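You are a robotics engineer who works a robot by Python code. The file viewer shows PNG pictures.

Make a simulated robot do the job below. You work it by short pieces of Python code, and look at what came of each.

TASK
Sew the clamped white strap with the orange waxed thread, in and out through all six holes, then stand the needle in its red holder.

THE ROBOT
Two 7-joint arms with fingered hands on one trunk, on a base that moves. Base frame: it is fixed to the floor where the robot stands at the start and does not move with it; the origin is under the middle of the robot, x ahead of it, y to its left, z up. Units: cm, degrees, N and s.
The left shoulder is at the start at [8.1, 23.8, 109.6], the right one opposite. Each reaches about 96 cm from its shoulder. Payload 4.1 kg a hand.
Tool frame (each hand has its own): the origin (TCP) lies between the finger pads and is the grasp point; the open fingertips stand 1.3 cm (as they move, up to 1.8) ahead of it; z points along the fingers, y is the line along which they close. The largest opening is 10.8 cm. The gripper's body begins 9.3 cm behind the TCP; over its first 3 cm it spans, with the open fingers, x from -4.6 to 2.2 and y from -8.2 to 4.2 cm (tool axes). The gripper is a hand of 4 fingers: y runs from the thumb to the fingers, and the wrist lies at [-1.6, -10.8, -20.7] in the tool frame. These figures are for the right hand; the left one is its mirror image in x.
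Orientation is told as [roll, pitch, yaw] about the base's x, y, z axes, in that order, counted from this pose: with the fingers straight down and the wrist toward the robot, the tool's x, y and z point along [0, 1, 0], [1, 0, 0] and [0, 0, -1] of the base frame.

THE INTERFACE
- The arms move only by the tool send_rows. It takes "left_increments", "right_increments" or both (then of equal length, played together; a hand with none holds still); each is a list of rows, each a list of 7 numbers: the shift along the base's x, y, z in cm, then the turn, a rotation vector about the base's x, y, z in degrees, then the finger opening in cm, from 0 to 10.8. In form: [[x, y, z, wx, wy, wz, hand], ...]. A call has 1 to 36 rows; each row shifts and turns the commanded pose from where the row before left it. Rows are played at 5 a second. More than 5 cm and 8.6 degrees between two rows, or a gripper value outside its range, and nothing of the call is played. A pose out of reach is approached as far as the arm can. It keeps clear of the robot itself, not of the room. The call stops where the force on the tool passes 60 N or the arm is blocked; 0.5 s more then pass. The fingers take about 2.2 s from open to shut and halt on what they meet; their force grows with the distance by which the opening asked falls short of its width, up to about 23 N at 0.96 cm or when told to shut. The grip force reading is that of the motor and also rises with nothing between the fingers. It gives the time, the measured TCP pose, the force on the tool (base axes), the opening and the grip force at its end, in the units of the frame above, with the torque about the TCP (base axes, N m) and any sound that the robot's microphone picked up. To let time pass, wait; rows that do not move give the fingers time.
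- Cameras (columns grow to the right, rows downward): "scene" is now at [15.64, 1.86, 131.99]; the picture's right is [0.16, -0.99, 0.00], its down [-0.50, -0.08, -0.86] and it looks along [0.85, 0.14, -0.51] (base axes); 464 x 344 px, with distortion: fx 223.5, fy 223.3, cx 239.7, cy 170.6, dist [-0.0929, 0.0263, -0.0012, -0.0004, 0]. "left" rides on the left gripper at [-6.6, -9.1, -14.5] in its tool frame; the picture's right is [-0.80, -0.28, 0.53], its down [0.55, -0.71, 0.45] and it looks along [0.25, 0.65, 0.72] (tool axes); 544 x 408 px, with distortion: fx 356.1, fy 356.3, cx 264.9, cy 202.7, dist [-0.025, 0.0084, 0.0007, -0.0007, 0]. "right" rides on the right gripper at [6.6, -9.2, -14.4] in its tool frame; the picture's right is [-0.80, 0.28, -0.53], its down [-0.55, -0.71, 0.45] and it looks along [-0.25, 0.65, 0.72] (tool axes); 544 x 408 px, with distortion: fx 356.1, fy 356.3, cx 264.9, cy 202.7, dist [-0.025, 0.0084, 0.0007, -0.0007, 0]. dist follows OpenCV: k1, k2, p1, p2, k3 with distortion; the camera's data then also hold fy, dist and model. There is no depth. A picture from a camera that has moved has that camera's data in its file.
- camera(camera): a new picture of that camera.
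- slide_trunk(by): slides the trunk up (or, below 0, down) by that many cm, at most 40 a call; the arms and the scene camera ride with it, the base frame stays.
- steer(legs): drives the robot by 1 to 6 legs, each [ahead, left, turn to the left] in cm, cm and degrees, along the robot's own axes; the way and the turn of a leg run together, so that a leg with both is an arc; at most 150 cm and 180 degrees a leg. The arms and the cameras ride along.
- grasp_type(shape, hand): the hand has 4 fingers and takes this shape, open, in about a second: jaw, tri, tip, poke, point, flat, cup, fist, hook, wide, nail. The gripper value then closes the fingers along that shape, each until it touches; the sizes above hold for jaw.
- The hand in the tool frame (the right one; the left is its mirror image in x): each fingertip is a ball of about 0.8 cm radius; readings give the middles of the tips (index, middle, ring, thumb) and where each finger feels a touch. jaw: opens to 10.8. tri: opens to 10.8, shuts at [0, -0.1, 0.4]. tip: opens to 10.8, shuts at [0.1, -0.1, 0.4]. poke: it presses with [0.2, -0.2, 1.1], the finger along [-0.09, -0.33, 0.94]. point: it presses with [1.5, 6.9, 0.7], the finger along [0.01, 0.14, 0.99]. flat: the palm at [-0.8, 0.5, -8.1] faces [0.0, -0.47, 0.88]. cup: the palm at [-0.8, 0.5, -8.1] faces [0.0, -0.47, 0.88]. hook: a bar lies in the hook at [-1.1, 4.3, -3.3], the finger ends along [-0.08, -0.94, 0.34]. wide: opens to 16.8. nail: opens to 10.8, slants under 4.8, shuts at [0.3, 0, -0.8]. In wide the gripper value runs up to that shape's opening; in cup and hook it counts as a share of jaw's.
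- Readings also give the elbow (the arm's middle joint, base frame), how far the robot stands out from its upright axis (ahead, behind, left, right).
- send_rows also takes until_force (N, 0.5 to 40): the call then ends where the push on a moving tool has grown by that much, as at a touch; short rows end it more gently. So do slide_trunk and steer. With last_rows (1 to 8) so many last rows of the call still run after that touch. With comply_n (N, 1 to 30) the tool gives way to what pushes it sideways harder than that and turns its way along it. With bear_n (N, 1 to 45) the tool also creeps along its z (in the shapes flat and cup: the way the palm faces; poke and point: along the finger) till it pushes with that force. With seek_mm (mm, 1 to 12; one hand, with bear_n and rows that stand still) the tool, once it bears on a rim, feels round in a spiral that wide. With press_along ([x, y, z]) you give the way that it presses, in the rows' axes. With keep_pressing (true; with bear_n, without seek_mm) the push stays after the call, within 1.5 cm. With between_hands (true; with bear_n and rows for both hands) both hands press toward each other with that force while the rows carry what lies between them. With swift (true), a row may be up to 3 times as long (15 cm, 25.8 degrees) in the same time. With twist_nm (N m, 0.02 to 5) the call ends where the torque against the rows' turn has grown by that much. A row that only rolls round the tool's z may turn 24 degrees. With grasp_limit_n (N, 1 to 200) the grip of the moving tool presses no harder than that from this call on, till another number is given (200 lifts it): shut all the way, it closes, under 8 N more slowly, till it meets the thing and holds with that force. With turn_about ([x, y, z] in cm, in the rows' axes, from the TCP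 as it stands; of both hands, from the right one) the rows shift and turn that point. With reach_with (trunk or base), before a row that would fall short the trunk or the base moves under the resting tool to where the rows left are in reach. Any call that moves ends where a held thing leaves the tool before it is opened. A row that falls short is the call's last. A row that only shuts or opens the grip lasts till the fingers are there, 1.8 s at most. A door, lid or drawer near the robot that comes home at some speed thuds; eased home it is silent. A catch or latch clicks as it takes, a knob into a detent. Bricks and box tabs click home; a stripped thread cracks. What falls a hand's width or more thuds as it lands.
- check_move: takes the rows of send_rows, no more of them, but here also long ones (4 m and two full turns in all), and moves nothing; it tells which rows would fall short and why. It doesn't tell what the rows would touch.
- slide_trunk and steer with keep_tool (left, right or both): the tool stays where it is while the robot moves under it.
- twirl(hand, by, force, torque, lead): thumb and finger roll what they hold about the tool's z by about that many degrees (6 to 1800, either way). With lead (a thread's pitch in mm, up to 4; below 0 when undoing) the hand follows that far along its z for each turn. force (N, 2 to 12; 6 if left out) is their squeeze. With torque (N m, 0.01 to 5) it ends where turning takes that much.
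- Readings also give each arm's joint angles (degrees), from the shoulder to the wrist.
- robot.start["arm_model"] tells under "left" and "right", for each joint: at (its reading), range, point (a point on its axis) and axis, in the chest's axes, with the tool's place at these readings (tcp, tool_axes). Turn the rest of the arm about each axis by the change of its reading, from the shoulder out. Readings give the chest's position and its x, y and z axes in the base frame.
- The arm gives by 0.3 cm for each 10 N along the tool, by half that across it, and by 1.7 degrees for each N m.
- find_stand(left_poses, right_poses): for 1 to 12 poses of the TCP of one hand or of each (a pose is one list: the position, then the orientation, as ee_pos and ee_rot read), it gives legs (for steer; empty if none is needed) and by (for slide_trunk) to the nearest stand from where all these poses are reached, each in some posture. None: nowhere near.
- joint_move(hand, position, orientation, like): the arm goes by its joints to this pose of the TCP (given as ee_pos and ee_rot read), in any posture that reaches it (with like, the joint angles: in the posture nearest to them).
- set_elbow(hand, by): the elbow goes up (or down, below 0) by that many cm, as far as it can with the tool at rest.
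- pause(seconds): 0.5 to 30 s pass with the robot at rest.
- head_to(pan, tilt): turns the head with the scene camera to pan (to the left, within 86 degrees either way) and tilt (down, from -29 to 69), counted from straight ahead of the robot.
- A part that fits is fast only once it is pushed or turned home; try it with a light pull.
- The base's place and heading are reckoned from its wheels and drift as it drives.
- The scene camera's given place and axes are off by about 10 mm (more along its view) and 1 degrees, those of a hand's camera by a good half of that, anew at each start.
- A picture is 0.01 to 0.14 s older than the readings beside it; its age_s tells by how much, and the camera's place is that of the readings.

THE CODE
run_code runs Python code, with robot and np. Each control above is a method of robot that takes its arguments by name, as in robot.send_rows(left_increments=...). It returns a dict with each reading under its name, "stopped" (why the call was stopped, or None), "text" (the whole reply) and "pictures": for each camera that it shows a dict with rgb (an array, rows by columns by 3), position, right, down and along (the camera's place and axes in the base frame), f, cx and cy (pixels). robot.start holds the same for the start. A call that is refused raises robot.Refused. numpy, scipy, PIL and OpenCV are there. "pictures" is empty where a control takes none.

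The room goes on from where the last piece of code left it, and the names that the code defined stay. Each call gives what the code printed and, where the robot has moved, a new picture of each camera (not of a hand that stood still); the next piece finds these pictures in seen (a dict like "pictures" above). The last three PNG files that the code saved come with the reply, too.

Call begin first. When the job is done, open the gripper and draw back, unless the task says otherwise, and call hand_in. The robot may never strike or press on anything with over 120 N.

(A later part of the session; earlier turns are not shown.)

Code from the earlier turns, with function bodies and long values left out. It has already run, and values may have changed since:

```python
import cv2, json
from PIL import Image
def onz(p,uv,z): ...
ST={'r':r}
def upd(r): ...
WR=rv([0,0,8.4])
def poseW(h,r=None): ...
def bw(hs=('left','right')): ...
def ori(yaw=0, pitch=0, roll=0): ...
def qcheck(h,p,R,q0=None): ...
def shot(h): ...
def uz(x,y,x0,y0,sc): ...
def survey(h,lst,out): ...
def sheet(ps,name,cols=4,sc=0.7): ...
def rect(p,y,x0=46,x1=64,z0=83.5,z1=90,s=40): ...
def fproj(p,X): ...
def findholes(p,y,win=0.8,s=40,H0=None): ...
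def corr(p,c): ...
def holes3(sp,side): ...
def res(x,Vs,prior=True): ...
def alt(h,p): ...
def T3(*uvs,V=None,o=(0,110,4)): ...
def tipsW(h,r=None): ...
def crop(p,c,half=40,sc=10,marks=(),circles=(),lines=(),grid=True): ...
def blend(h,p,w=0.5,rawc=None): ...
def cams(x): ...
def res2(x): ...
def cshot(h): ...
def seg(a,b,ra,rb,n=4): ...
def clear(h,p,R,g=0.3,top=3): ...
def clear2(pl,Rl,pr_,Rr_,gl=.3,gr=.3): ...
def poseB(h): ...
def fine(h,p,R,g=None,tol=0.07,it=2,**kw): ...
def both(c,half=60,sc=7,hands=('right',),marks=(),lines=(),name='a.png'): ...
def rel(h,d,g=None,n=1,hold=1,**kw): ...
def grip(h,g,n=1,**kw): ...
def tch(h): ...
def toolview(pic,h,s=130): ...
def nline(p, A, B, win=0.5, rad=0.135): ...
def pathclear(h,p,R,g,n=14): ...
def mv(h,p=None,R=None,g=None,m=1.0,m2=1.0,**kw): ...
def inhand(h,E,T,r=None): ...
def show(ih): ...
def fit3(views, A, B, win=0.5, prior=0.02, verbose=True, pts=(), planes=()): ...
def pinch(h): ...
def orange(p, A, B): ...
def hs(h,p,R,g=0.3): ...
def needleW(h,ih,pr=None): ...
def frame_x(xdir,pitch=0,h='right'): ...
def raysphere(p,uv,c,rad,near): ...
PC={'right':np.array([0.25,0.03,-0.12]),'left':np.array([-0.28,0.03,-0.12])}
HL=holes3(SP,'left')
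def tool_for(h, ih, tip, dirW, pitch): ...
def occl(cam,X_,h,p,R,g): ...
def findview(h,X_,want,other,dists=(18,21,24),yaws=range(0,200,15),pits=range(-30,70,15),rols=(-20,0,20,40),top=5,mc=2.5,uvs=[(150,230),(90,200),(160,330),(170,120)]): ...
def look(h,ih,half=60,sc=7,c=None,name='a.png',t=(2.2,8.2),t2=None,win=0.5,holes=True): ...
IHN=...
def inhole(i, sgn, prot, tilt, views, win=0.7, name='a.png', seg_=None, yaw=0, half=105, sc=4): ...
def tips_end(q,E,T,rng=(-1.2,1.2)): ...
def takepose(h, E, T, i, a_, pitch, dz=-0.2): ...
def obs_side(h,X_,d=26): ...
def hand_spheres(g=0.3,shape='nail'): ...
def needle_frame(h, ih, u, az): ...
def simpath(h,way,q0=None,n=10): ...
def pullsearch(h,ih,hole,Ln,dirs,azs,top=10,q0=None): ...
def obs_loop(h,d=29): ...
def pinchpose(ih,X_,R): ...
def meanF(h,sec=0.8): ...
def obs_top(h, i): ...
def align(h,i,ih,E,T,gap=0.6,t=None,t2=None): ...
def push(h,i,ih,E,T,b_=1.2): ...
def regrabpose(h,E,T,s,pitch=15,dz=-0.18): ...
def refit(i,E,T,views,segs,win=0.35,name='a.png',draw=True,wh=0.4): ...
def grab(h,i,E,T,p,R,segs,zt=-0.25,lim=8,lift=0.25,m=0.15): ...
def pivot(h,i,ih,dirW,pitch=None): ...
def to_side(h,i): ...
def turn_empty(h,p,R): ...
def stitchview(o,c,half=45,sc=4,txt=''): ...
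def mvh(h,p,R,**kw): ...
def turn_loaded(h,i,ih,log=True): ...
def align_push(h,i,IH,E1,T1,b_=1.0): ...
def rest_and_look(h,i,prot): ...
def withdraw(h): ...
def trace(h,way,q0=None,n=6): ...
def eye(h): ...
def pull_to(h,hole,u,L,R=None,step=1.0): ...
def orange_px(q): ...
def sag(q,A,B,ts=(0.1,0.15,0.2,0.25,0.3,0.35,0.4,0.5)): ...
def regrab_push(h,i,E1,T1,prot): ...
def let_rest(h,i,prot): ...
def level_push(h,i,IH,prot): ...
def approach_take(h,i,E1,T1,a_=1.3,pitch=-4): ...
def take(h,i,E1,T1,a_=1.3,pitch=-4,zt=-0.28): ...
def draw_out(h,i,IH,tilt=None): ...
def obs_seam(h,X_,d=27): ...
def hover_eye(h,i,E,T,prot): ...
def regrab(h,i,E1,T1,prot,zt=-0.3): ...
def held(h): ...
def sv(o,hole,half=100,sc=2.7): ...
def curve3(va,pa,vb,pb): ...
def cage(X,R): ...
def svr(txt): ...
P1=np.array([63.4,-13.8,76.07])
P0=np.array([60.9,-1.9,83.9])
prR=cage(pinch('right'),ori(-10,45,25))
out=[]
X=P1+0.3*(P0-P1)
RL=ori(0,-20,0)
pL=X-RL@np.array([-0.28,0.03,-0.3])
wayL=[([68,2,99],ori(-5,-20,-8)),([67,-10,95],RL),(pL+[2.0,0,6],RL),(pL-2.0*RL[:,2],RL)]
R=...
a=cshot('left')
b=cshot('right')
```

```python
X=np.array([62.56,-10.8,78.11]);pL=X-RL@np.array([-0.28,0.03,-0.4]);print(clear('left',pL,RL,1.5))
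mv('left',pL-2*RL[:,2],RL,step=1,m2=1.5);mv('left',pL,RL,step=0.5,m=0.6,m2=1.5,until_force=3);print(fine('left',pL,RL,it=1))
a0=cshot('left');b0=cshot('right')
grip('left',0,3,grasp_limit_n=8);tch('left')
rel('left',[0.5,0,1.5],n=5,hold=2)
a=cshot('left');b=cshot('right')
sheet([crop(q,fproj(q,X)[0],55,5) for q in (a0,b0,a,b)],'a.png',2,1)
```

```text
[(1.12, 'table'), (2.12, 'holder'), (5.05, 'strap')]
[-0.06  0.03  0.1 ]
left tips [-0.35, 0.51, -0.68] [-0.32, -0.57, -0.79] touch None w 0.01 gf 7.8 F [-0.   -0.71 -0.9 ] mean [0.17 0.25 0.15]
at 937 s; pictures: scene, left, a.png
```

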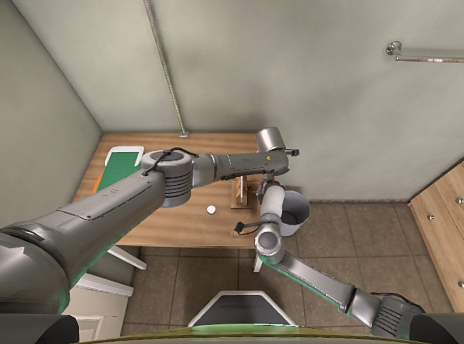

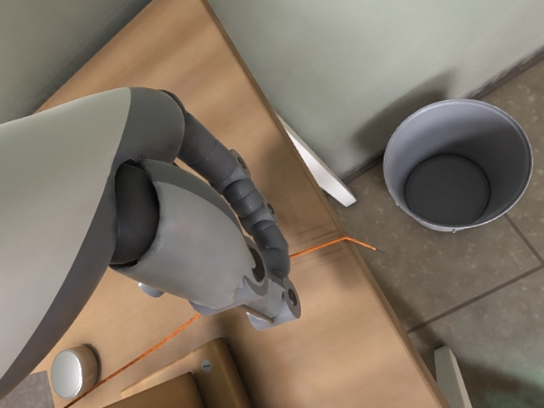

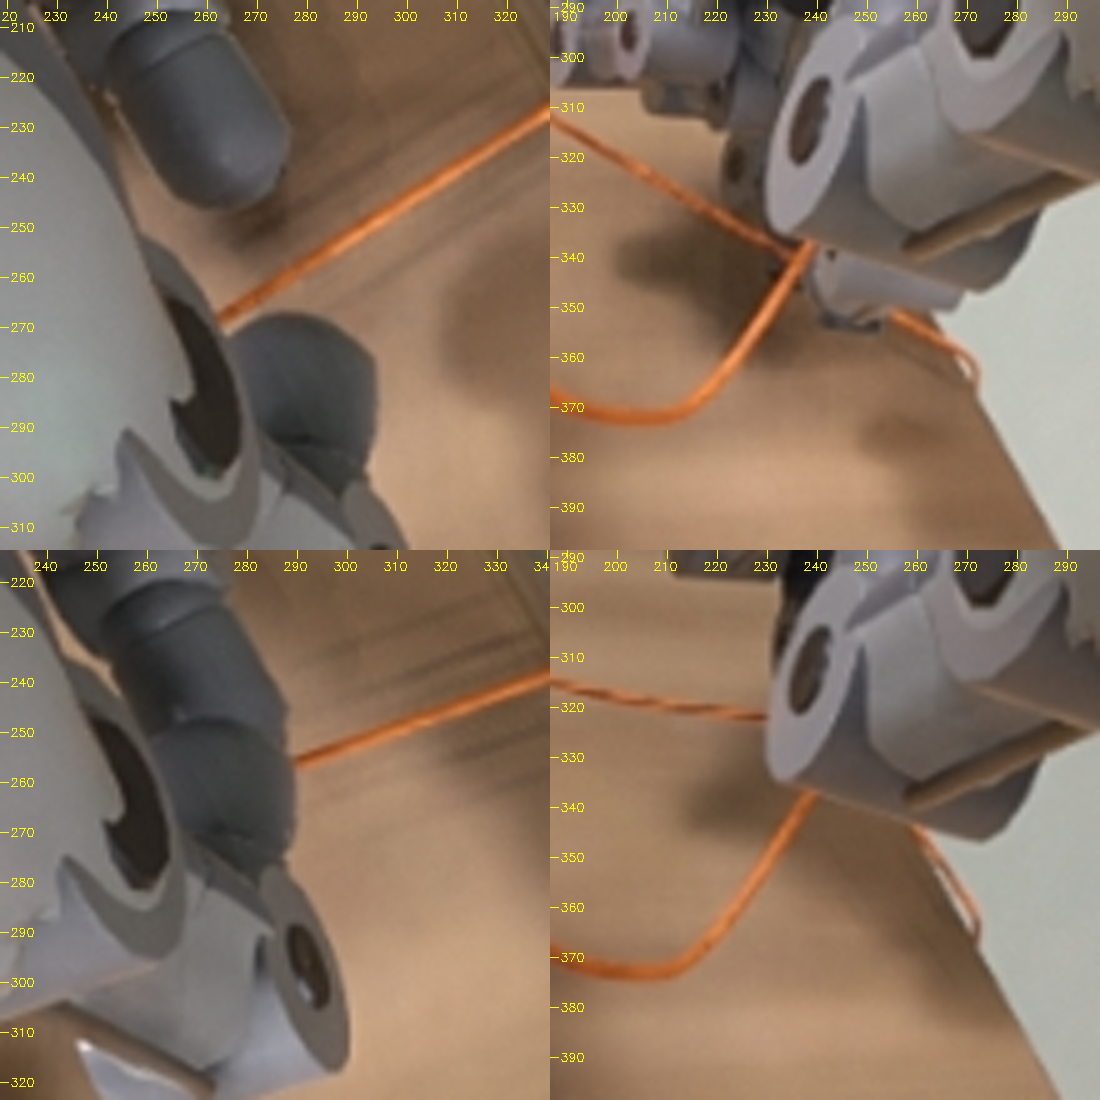

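```python
def cageL(X,R): return np.array(X,float)-R@PC['left'],R
wayL=[cageL([67,-9,83.5],ori(0,-15,0)),cageL([70,-4,87],ori(0,-10,0)),cageL([71.5,0.5,88.5],ori(0,-10,0))]
trace('left',wayL);ims=[]
for p,R in wayL:
    r=mv('left',p,R,step=0.6,astep=3,m2=1.5,until_force=2);assert not r['stopped']
a=cshot('left');b=cshot('right')
sheet([a,b],'a.png',2,1.6)
```

```text
[67. -9. 83.] q [ 59.   4. -80.  55.  41. -62.  74.] margin 23 err 0.0 q6 [-61, -61, -62, -62, -62, -62] el [ 41.  18. 116.] [(5.55, 'holder')]
[70. -4. 87.] q [ 59.  13. -78.  65.  36. -64.  75.] margin 29 err 0.0 q6 [-63, -63, -63, -64, -64, -64] el [ 42.  23. 117.] [(3.67, 'strap')]
[71.  1. 88.] q [ 58.  18. -75.  69.  37. -64.  72.] margin 37 err 0.0 q6 [-64, -64, -64, -64, -64, -64] el [ 42.  27. 118.] [(4.45, 'strap')]
STOPPED stopped in row 12 (left hand): the force on the tool changed by as much as was asked; the commanded pose now lies on the row's line, as far along as the tool got
Traceback (most recent call last):
  File "code163", line 5, in <module>
    r=mv('left',p,R,step=0.6,astep=3,m2=1.5,until_force=2);assert not r['stopped']
                                                                  ^^^^^^^^^^^^^^^^
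AssertionError
at 944 s; pictures: scene, left
```

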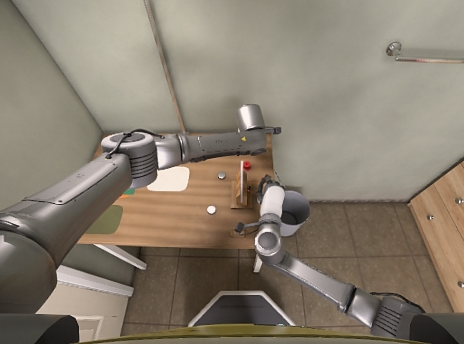

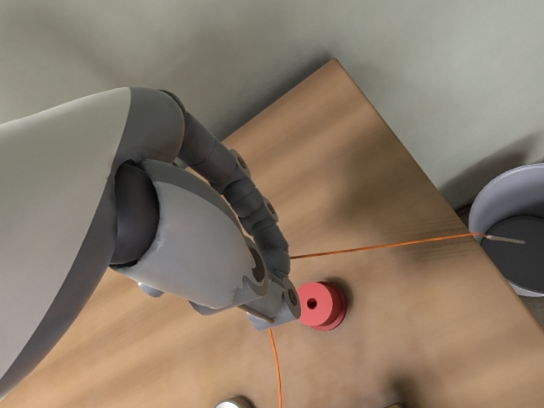

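```python
bw();print(meanF('left',1.5),np.array(ST['r']['right_mean force'])@WR,pinch('left'))
a=cshot('left');b=cshot('right')
sheet([a,b],'a.png',2,1.6)
```

```text
t 943.8 stopped: stopped in row 12 (left hand): the force on the tool changed by as much as was asked; the commanded pose now lies on the row's line, as far along as the tool got
  left [69.71 -4.27 86.46] [ 0.2 10.5  0.5] F [ 0.7  0.6 -0.8] w 0.01 gf 8.2 q [59.3, 12.4, -79.1, 64.9, 36.3, -64.0, 76.8] el [ 41.65  23.27 117.54]
  right [53.62 -7.08 87.59] [ 33.3 -39.7 -32.7] F [ 0.37 -0.26  0.  ] w 0.01 gf 7.7 q [3.0, 18.2, -55.6, 86.9, -78.0, -59.4, 129.9] el [ 10.79 -33.52  99.06]
  >> ["left joints allow a turn about the tool's z of: [70.0, -50.0]", "stopped in row 12 (left hand): the force on the tool changed by as much as was asked; the commanded pose now lies on the row's line, as far along as the tool got"]
[ 0.02 -0.04 -0.17] [-0.06 -0.11 -0.14] [69.77 -4.54 86.57]
at 946 s; pictures: scene, a.png
```

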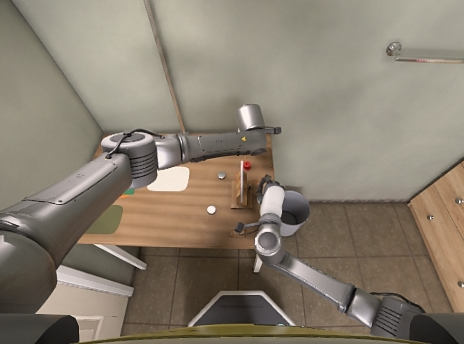

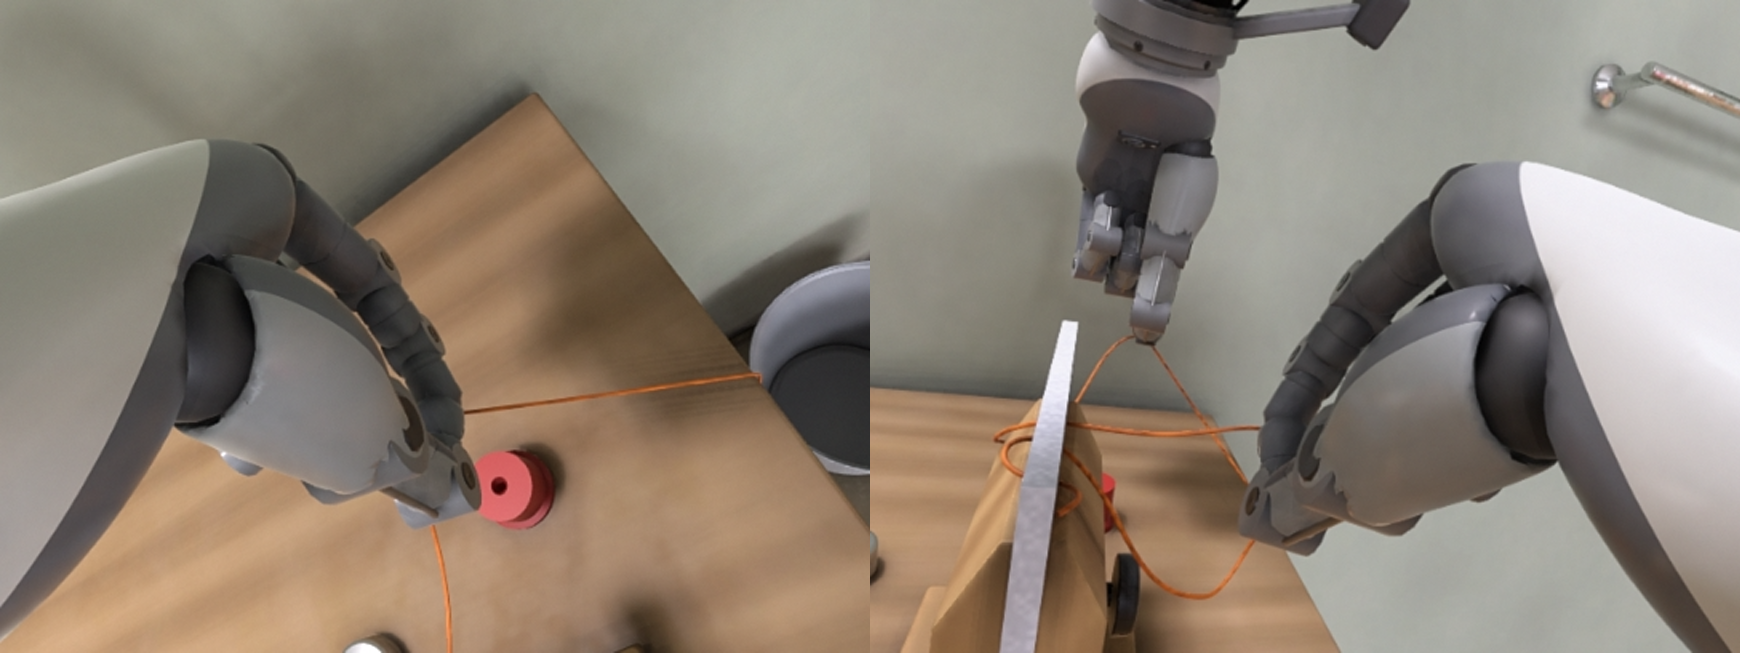

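```python
p,R=poseW('right');mv('right',*cage([53.3,-3.6,88.0],R),step=0.5,m=0.8,m2=1.5)
ims=[]
for X_ in ([73,-0.5,87.5],[73,1,93]):
    r=mv('left',*cageL(X_,ori(0,-10,0)),step=0.5,astep=3,m2=1.5,until_force=2.5);print(r['stopped']);upd(robot.pause(seconds=1))
    ims+=[cshot('left'),cshot('right')]
    if r['stopped']: break
sheet(ims,'a.png',2,1.5)
```

```text
Traceback (most recent call last):
  File "code165", line 1, in <module>
    p,R=poseW('right');mv('right',*cage([53.3,-3.6,88.0],R),step=0.5,m=0.8,m2=1.5)
                       ~~^^^^^^^^^^^^^^^^^^^^^^^^^^^^^^^^^^^^^^^^^^^^^^^^^^^^^^^^^
  File "code34", line 15, in mv
    e,c=pathclear(h,p,R,max(G[h],g or 0));assert e[0]>=m and c>=m2,('clearance',e,c)
                                                 ^^^^^^^^^^^^^^^^^
AssertionError: ('clearance', (0.59, 'clampT'), 10.27)
at 946 s; pictures: none, as the robot has not moved
```

```python
p,R=poseW('right');print(clear('right',*cage([53.3,-3.9,88.3],R)));mv('right',*cage([53.3,-3.9,88.3],R),step=0.5,m=0.6,m2=1.5)
ims=[]
for X_ in ([73,-0.5,87.5],[73,1,93]):
    r=mv('left',*cageL(X_,ori(0,-10,0)),step=0.5,astep=3,m2=1.5,until_force=2.5);print(r['stopped']);upd(robot.pause(seconds=1))
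    ims+=[cshot('left'),cshot('right')]
    if r['stopped']: break
sheet(ims,'a.png',2,1.5)
```

```text
[(0.93, 'clampT'), (0.98, 'strap'), (1.52, 'clamp')]
None
None
at 957 s; pictures: scene, right, left, a.png
```

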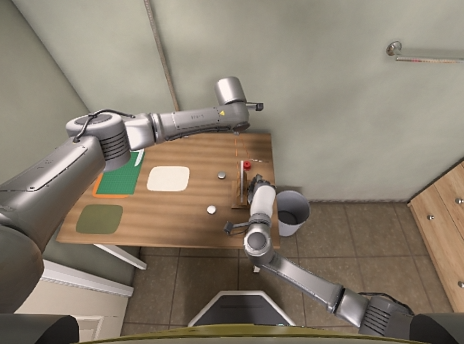

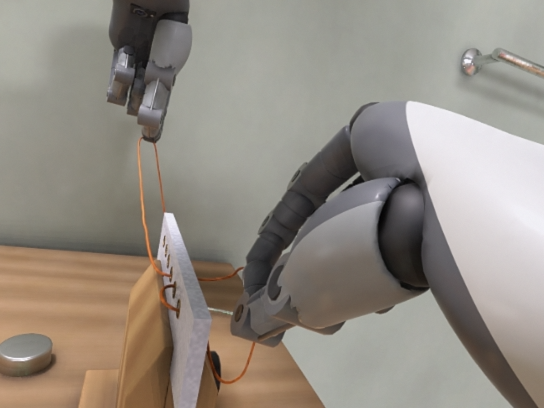

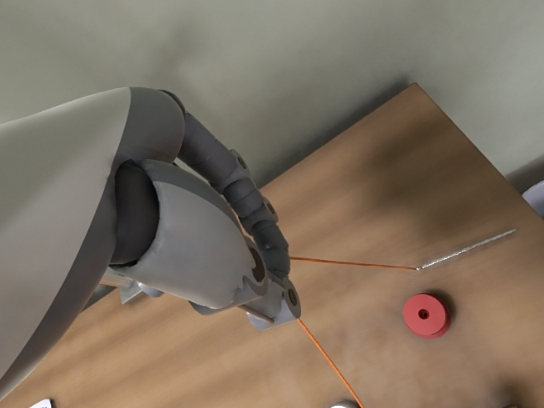

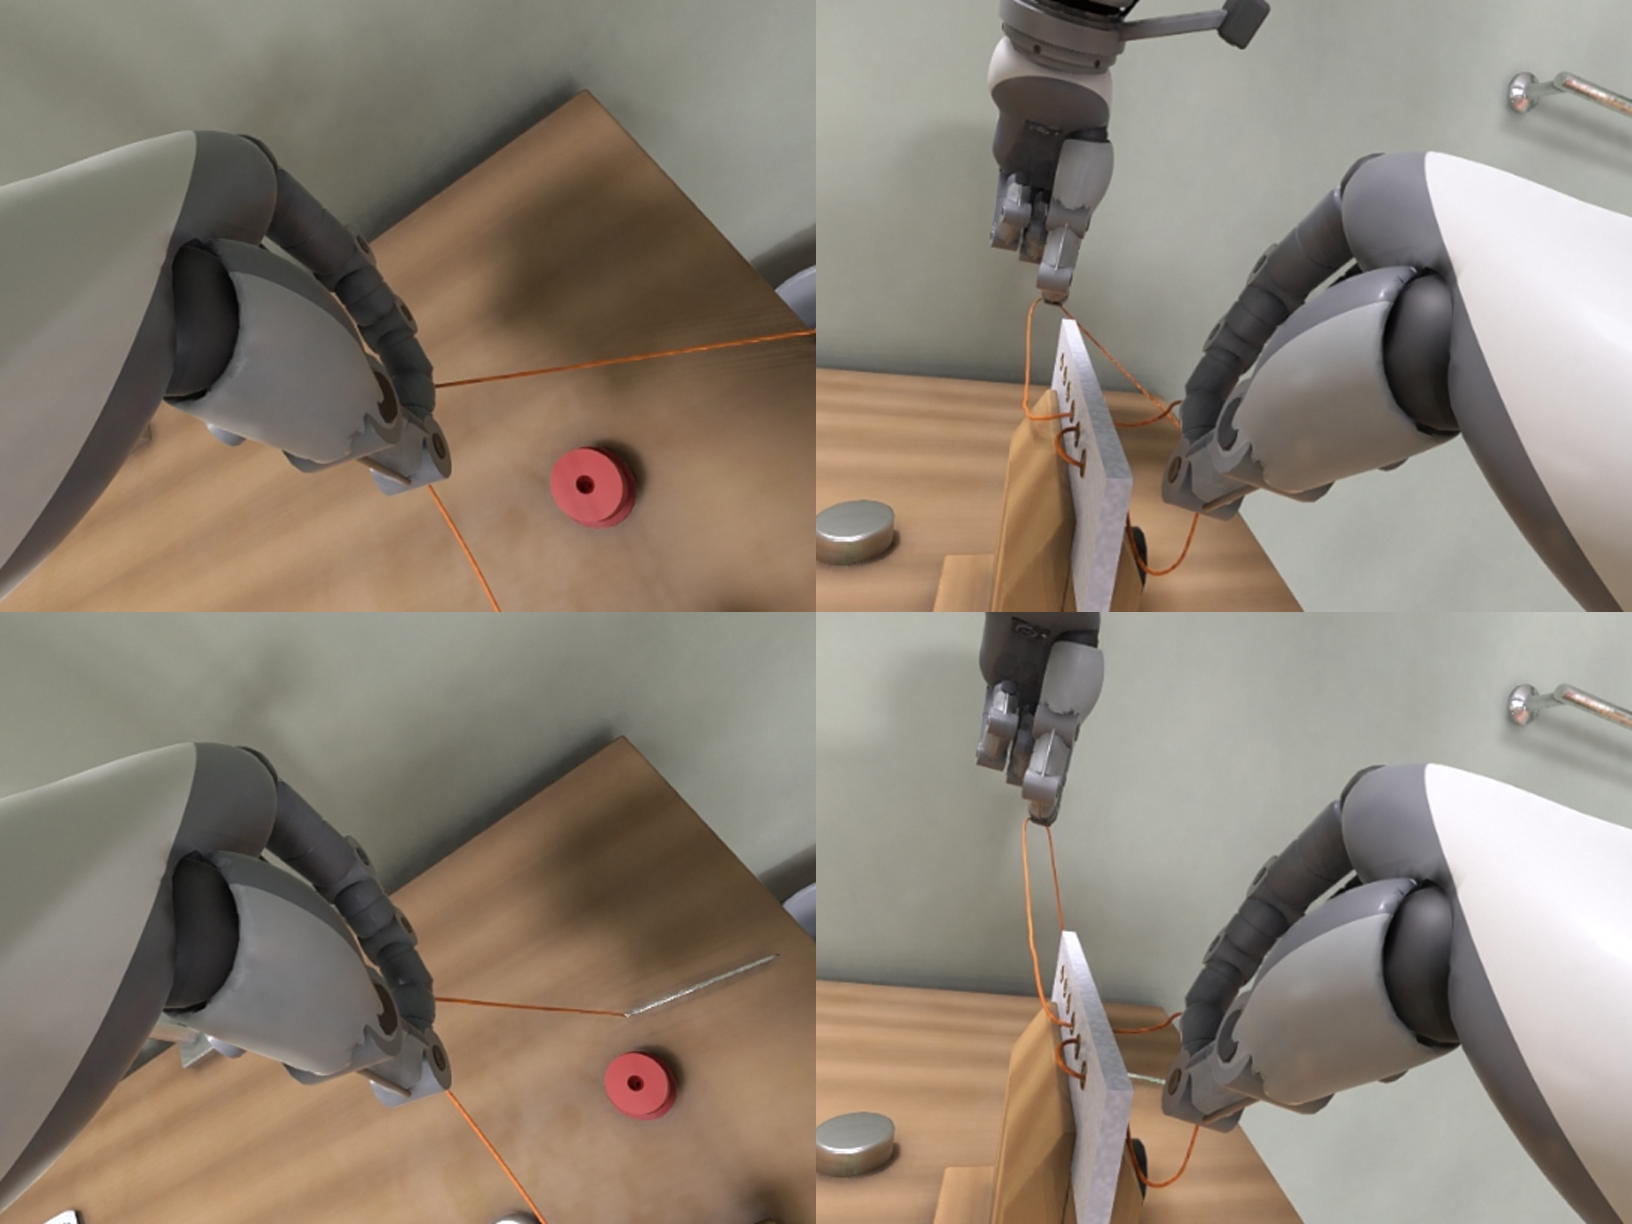

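```python
r=mv('left',*cageL([73,3,98.5],ori(0,-5,0)),step=0.4,astep=3,m2=1.5,until_force=2.5);print(r['stopped'],np.linalg.norm(pinch('left')-HL[2]))
grip('right',1.4,1);upd(robot.pause(seconds=0.6))
p,R=poseW('right');mv('right',p+[-1.5,-2.0,2.5],R,step=0.7,m=0.4)
mv('right',[48,-12,93],ori(-5,32,5),step=2)
po,Ro=obs_loop('right',26);po=po+[-1.5,0.3,0.3];mv('right',po,Ro,step=2,m2=2)
b=cshot('right');Image.fromarray(crop(b,fproj(b,np.array([53.3,-2,84]))[0],85,6,grid=False)).save('a.png')
```

```text
None 21.417933667023597
at 969 s; pictures: scene, right, left, a.png
```

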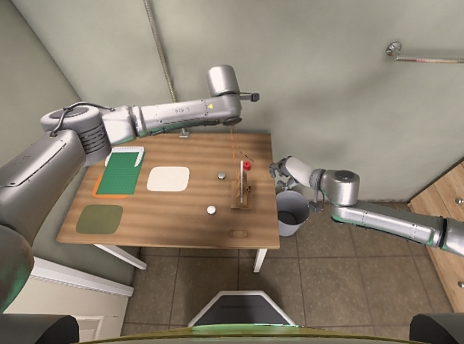

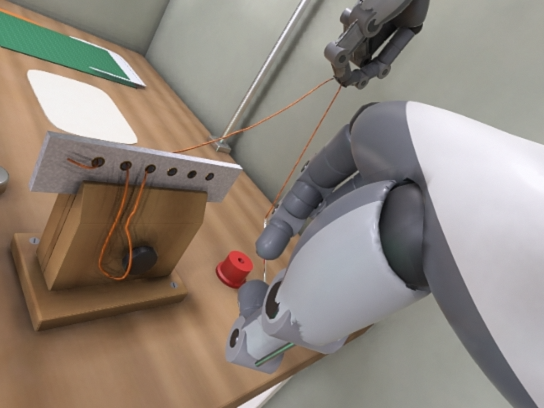

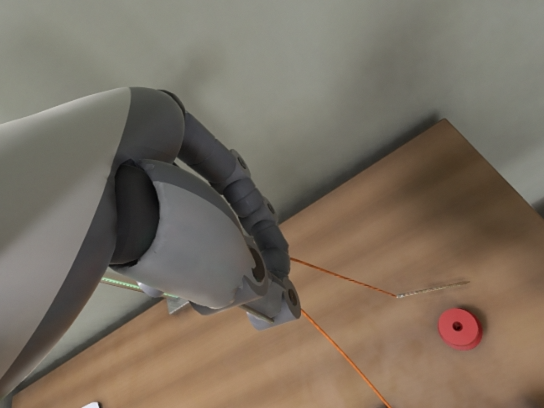

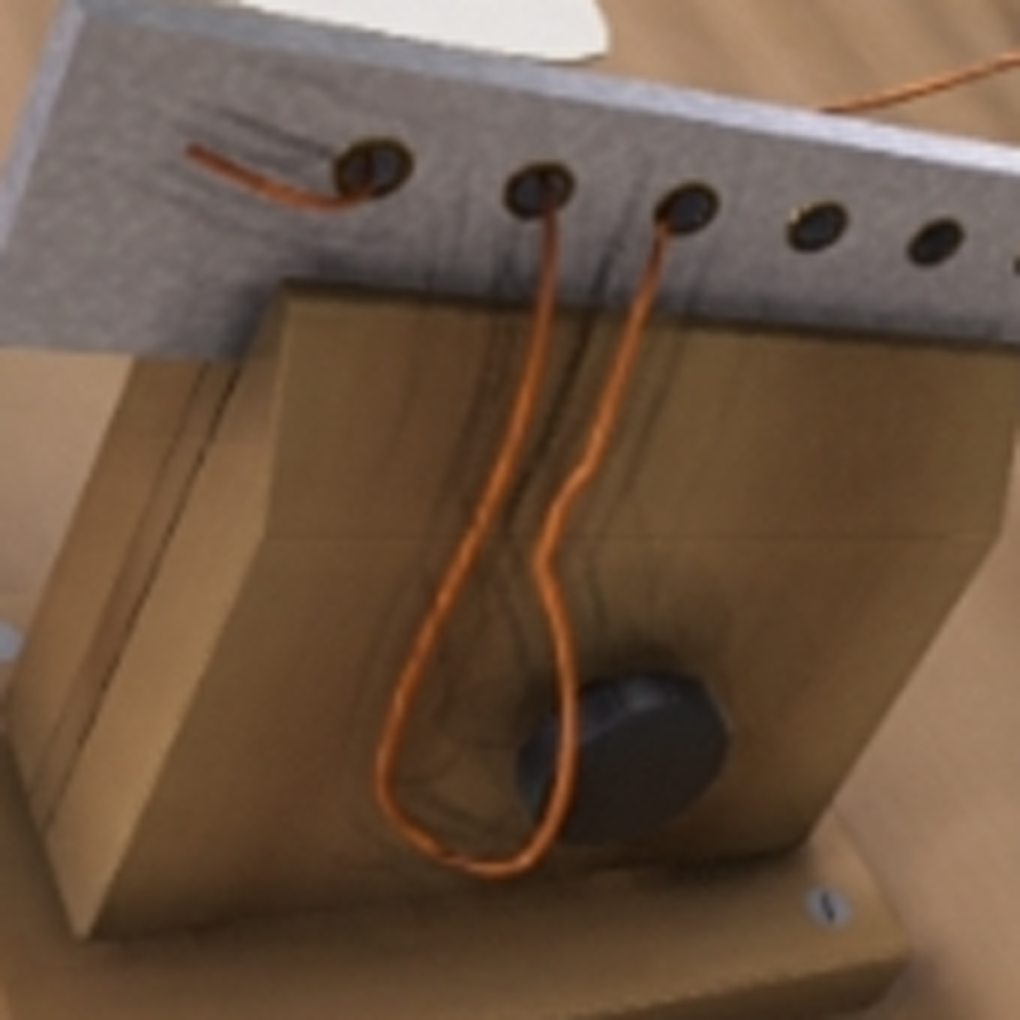

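```python
wayL=[cageL([73.5,3,103],ori(0,0,0)),cageL([73,4,106.5],ori(0,5,0)),cageL([70,12,108.5],ori(0,10,0)),cageL([65,16,111],ori(0,18,0))]
trace('left',wayL+[cageL([65,17.5,116],ori(0,22,0))]);ims=[];cc=np.array([52.8,-1.5,85])
for p,R in wayL:
    r=mv('left',p,R,step=0.4,astep=3,m2=1.5);upd(robot.pause(seconds=0.5))
    ims.append(stitchview('right',cc,half=65,sc=4,txt='%.1f'%np.linalg.norm(pinch('left')-HL[2])))
sheet(ims,'a.png',2,1)
```

```text
[ 73.   3. 103.] q [ 65.  30. -73.  89.  35. -73.  78.] margin 42 err 0.0 q6 [-71, -72, -72, -72, -73, -73] el [ 44.  33. 125.] [(10.13, 'back')]
[ 73.   4. 106.] q [ 66.  34. -73.  96.  31. -75.  82.] margin 40 err 0.0 q6 [-73, -74, -74, -74, -75, -75] el [ 44.  36. 126.] [(10.97, 'back')]
[ 70.  12. 108.] q [ 60.  47. -72. 110.  24. -74.  84.] margin 34 err 0.0 q6 [-75, -75, -75, -75, -75, -74] el [ 40.  44. 127.] [(14.34, 'back')]
[ 65.  16. 111.] q [ 54.  55. -70. 124.  12. -77.  88.] margin 20 err 0.0 q6 [-75, -75, -76, -76, -77, -77] el [ 35.  49. 126.] [(18.04, 'pole')]
[ 65.  18. 116.] q [ 54.  59. -67. 128.  13. -79.  87.] margin 16 err 0.0 q6 [-78, -78, -78, -78, -78, -79] el [ 34.  51. 128.] [(15.09, 'lamp')]
at 986 s; pictures: scene, left, a.png
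```

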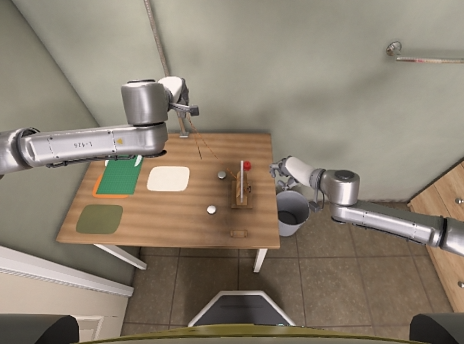

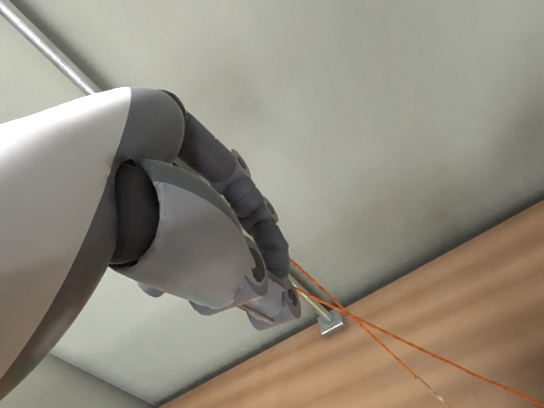

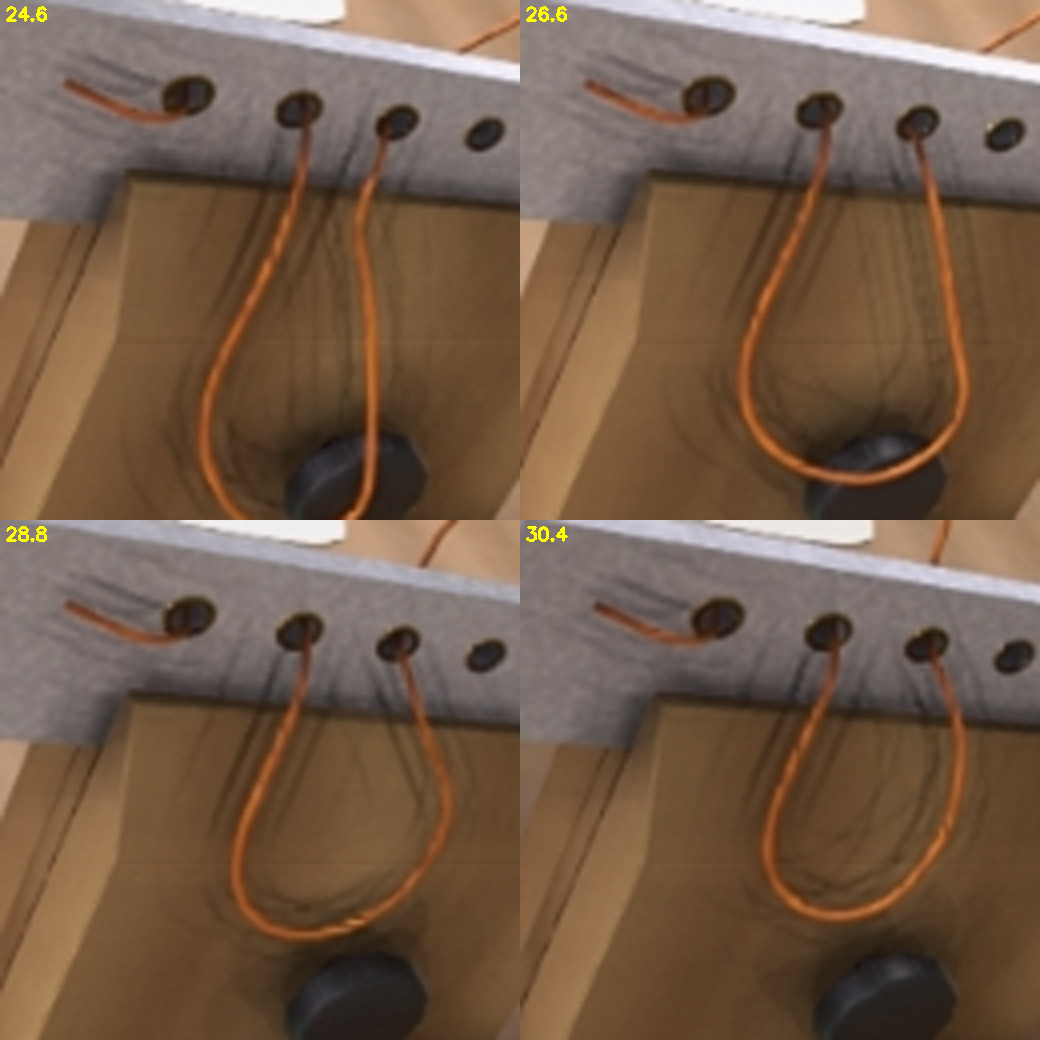

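```python
UT=np.array([0.38,0.5,0.78]);UT/=np.linalg.norm(UT)
def pullT(L,pit,step=0.3):
    r=mv('left',*cageL(HL[2]+UT*L,ori(0,pit,0)),step=step,astep=2);upd(robot.pause(seconds=0.5));return np.linalg.norm(pinch('left')-HL[2])
pullT(32.5,24,0.4)
po,Ro=obs_seam('right',np.array([52.3,-0.3,87.4]));mv('right',po+[0,-3,1],Ro,step=2);mv('right',po+[0,1,0],Ro,step=2)
ims=[];cc=np.array([52.3,-0.6,87.2])
for L in (33.5,34.5,35.5,36.2):
    Lr=pullT(L,28,0.2);ims.append(stitchview('right',cc,half=52,sc=5,txt='%.1f'%Lr))
sheet(ims,'a.png',2,1)
```

```text
at 1003 s; pictures: scene, right, left, a.png
```

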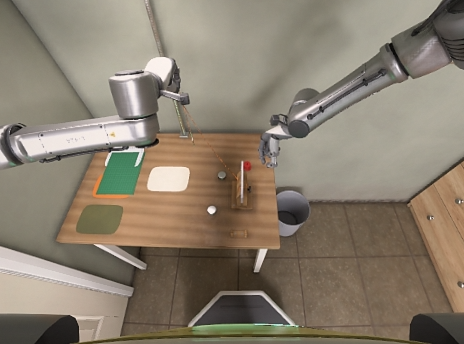

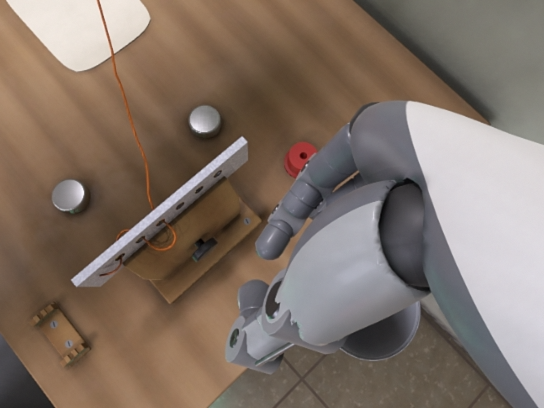

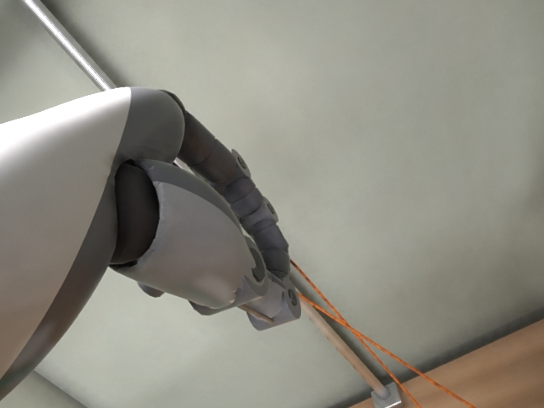

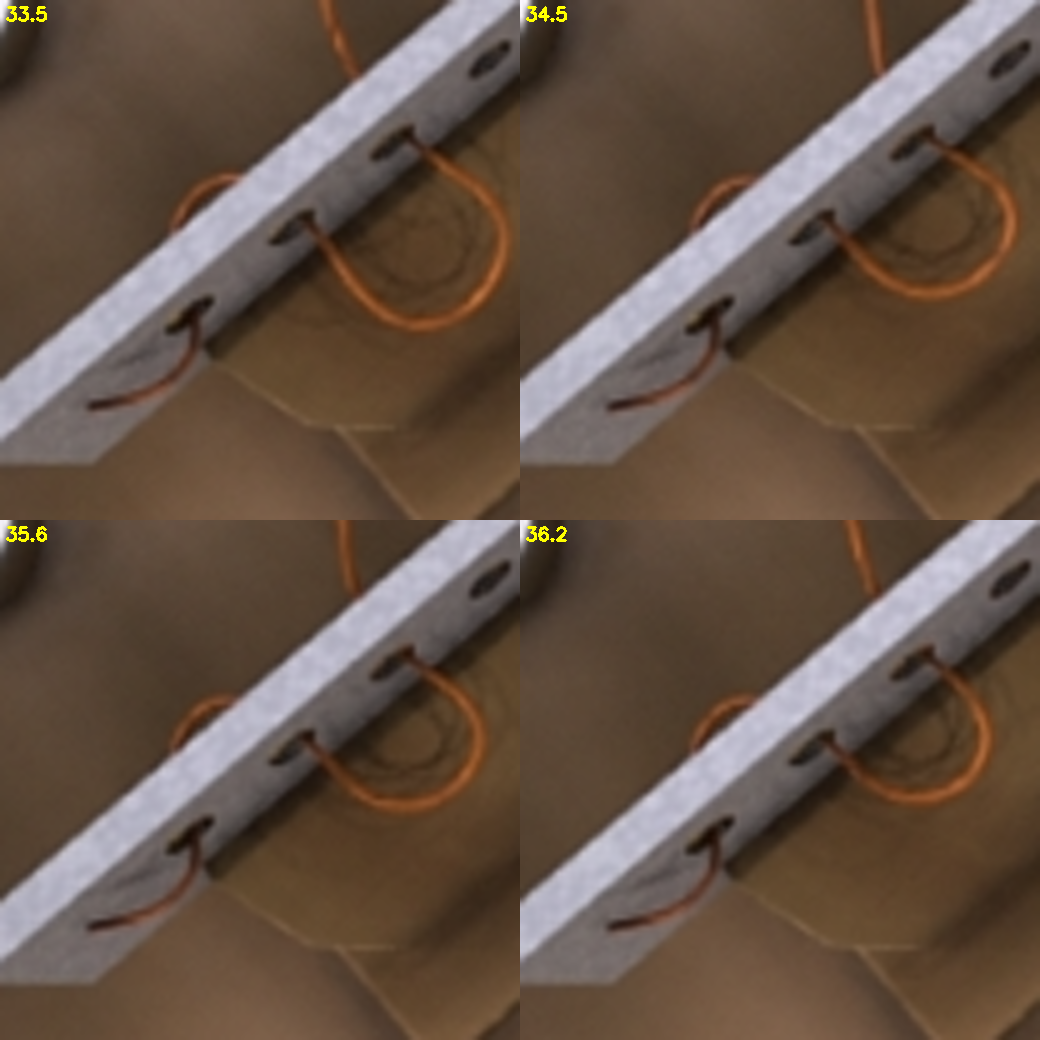

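```python
ims=[]
for L in (36.8,37.4,37.9):
    Lr=pullT(L,28,0.15);ims.append(stitchview('right',cc,half=45,sc=6,txt='%.1f'%Lr))
sheet(ims,'a.png',3,1)
```

```text
at 1009 s; pictures: scene, left, a.png
```

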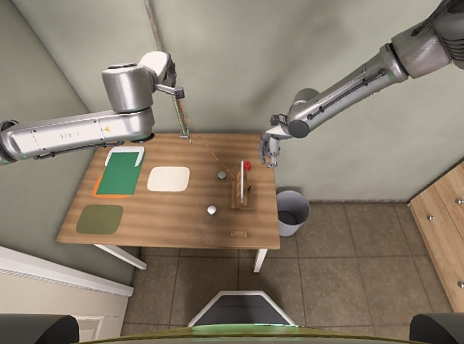

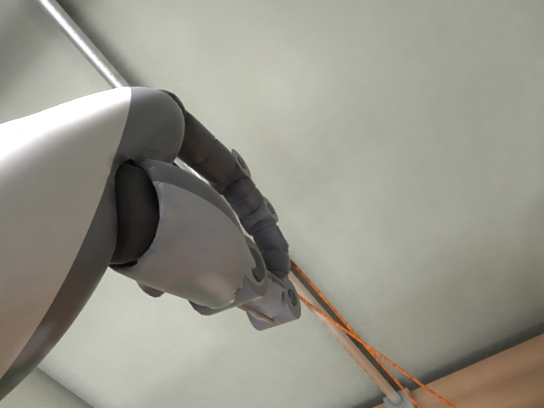

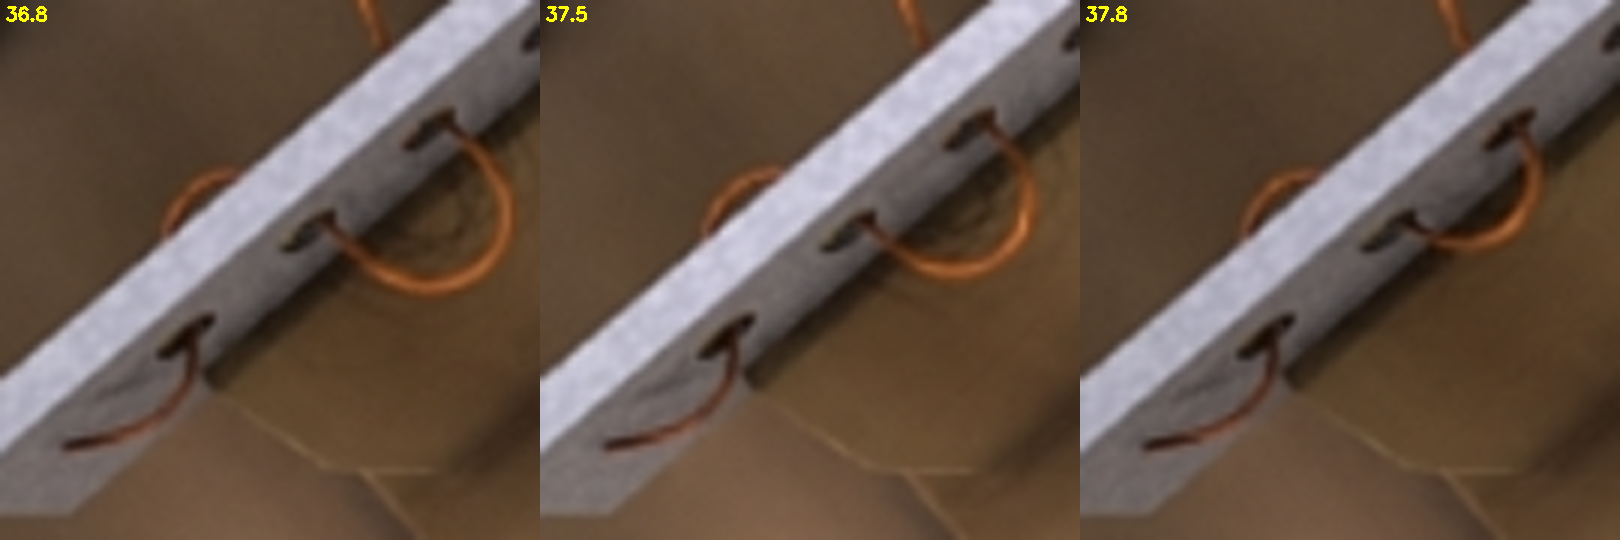

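```python
ims=[]
for L in (38.25,):
    Lr=pullT(L,28,0.12);ims.append(stitchview('right',cc,half=45,sc=8,txt='%.1f'%Lr))
upd(robot.pause(seconds=1.5));ims.append(stitchview('right',cc,half=45,sc=8,txt='later'))
sheet(ims,'a.png',2,1)
```

```text
at 1012 s; pictures: scene, left, a.png
```

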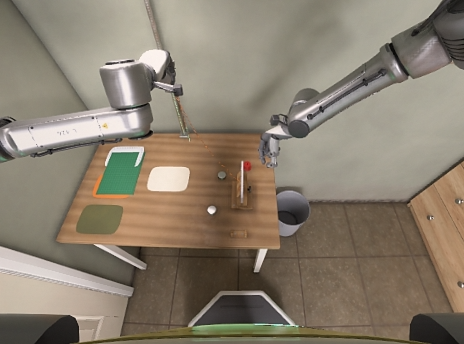

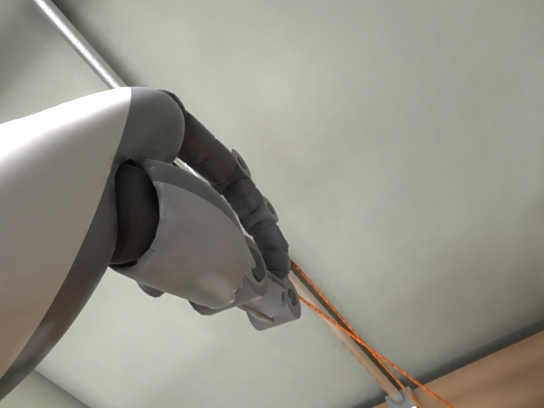

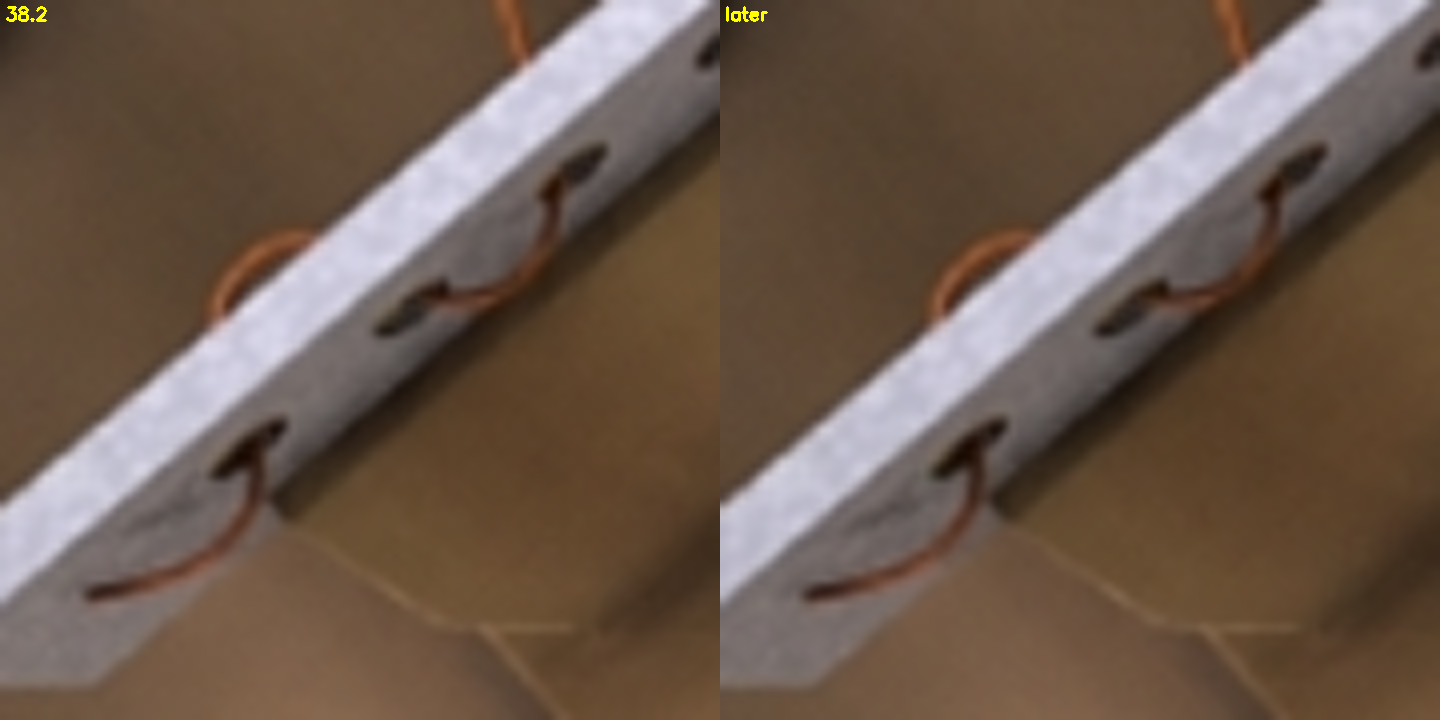

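```python
pullT(35,26,0.4)
b=cshot('right')
for uv in [(78,70),(150,18),(10,2),(45,40),(115,48),(205,120),(70,195)]: print(uv,onz(b,uv,76.0 if uv[1]<100 else 77.2))
Image.fromarray(cv2.resize(b['rgb'],None,fx=2,fy=2,interpolation=cv2.INTER_CUBIC)).save('a.png')
```

```text
(78, 70) [58.47 22.7  76.  ]
(150, 18) [68.9  22.59 76.  ]
(10, 2) [58.09 35.56 76.  ]
(45, 40) [58.05 28.46 76.  ]
(115, 48) [63.32 22.14 76.  ]
(205, 120) [64.65  7.69 77.2 ]
(70, 195) [49.23 10.81 77.2 ]
at 1016 s; pictures: scene, left, a.png
```

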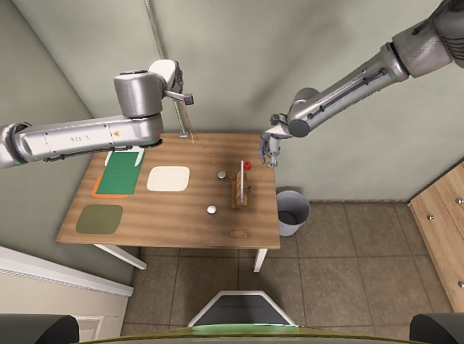

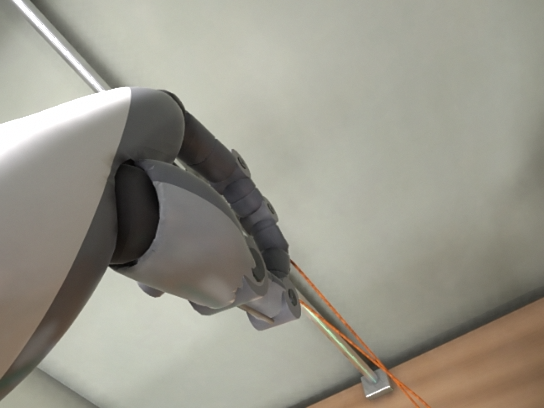

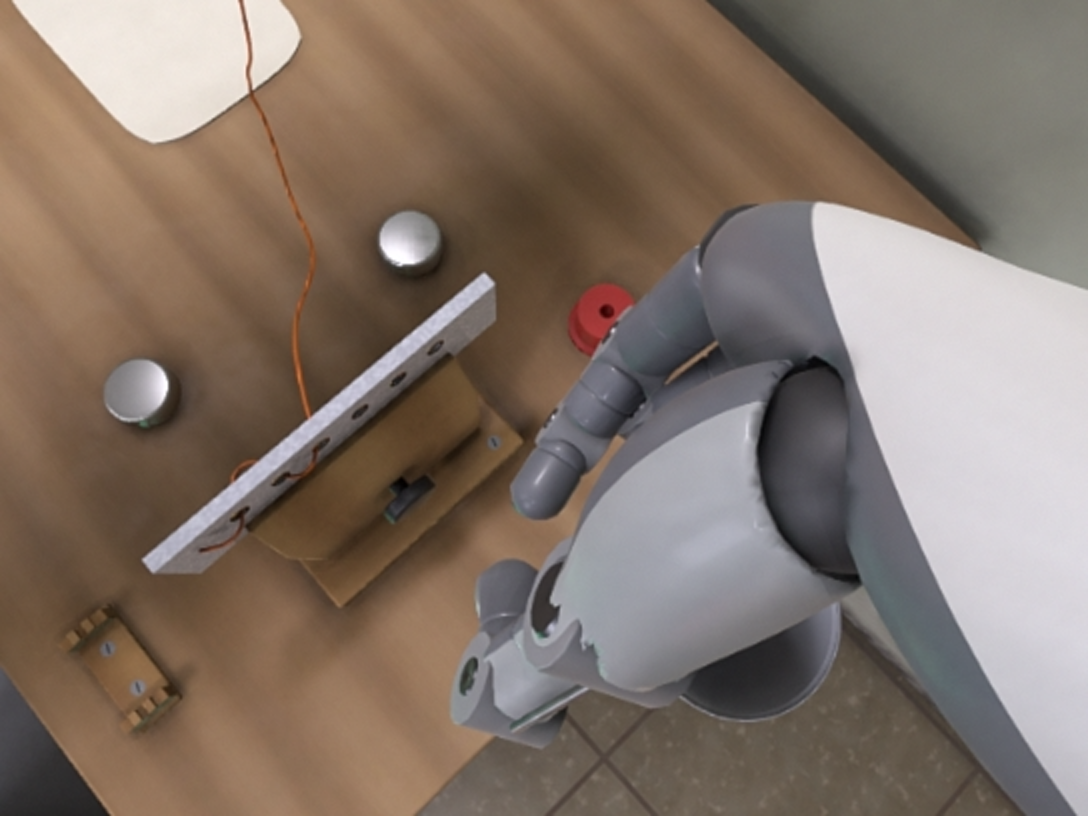

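```python
R_=ori(0,15,0)
mv('left',*cageL([60.5,12,106],R_),step=0.6,astep=2);upd(robot.pause(seconds=4))
mv('left',*cageL([60.5,11.7,102.8],R_),step=0.3);upd(robot.pause(seconds=1));v0=cshot('right')
for th in (20,45,70,90):
    mv('left',*cageL([60.5,12.2+8.4*np.sin(np.radians(th)),94.5+8.4*np.cos(np.radians(th))],R_),step=0.5)
v1=cshot('right')
mv('left',*cageL([57,24,90],ori(0,8,0)),step=0.8);mv('left',*cageL([52,29,81],ori(0,0,0)),step=1.0)
v2=cshot('right');sheet([v0,v1,v2],'a.png',3,1.1)
```

```text
at 1042 s; pictures: scene, left, a.png
```

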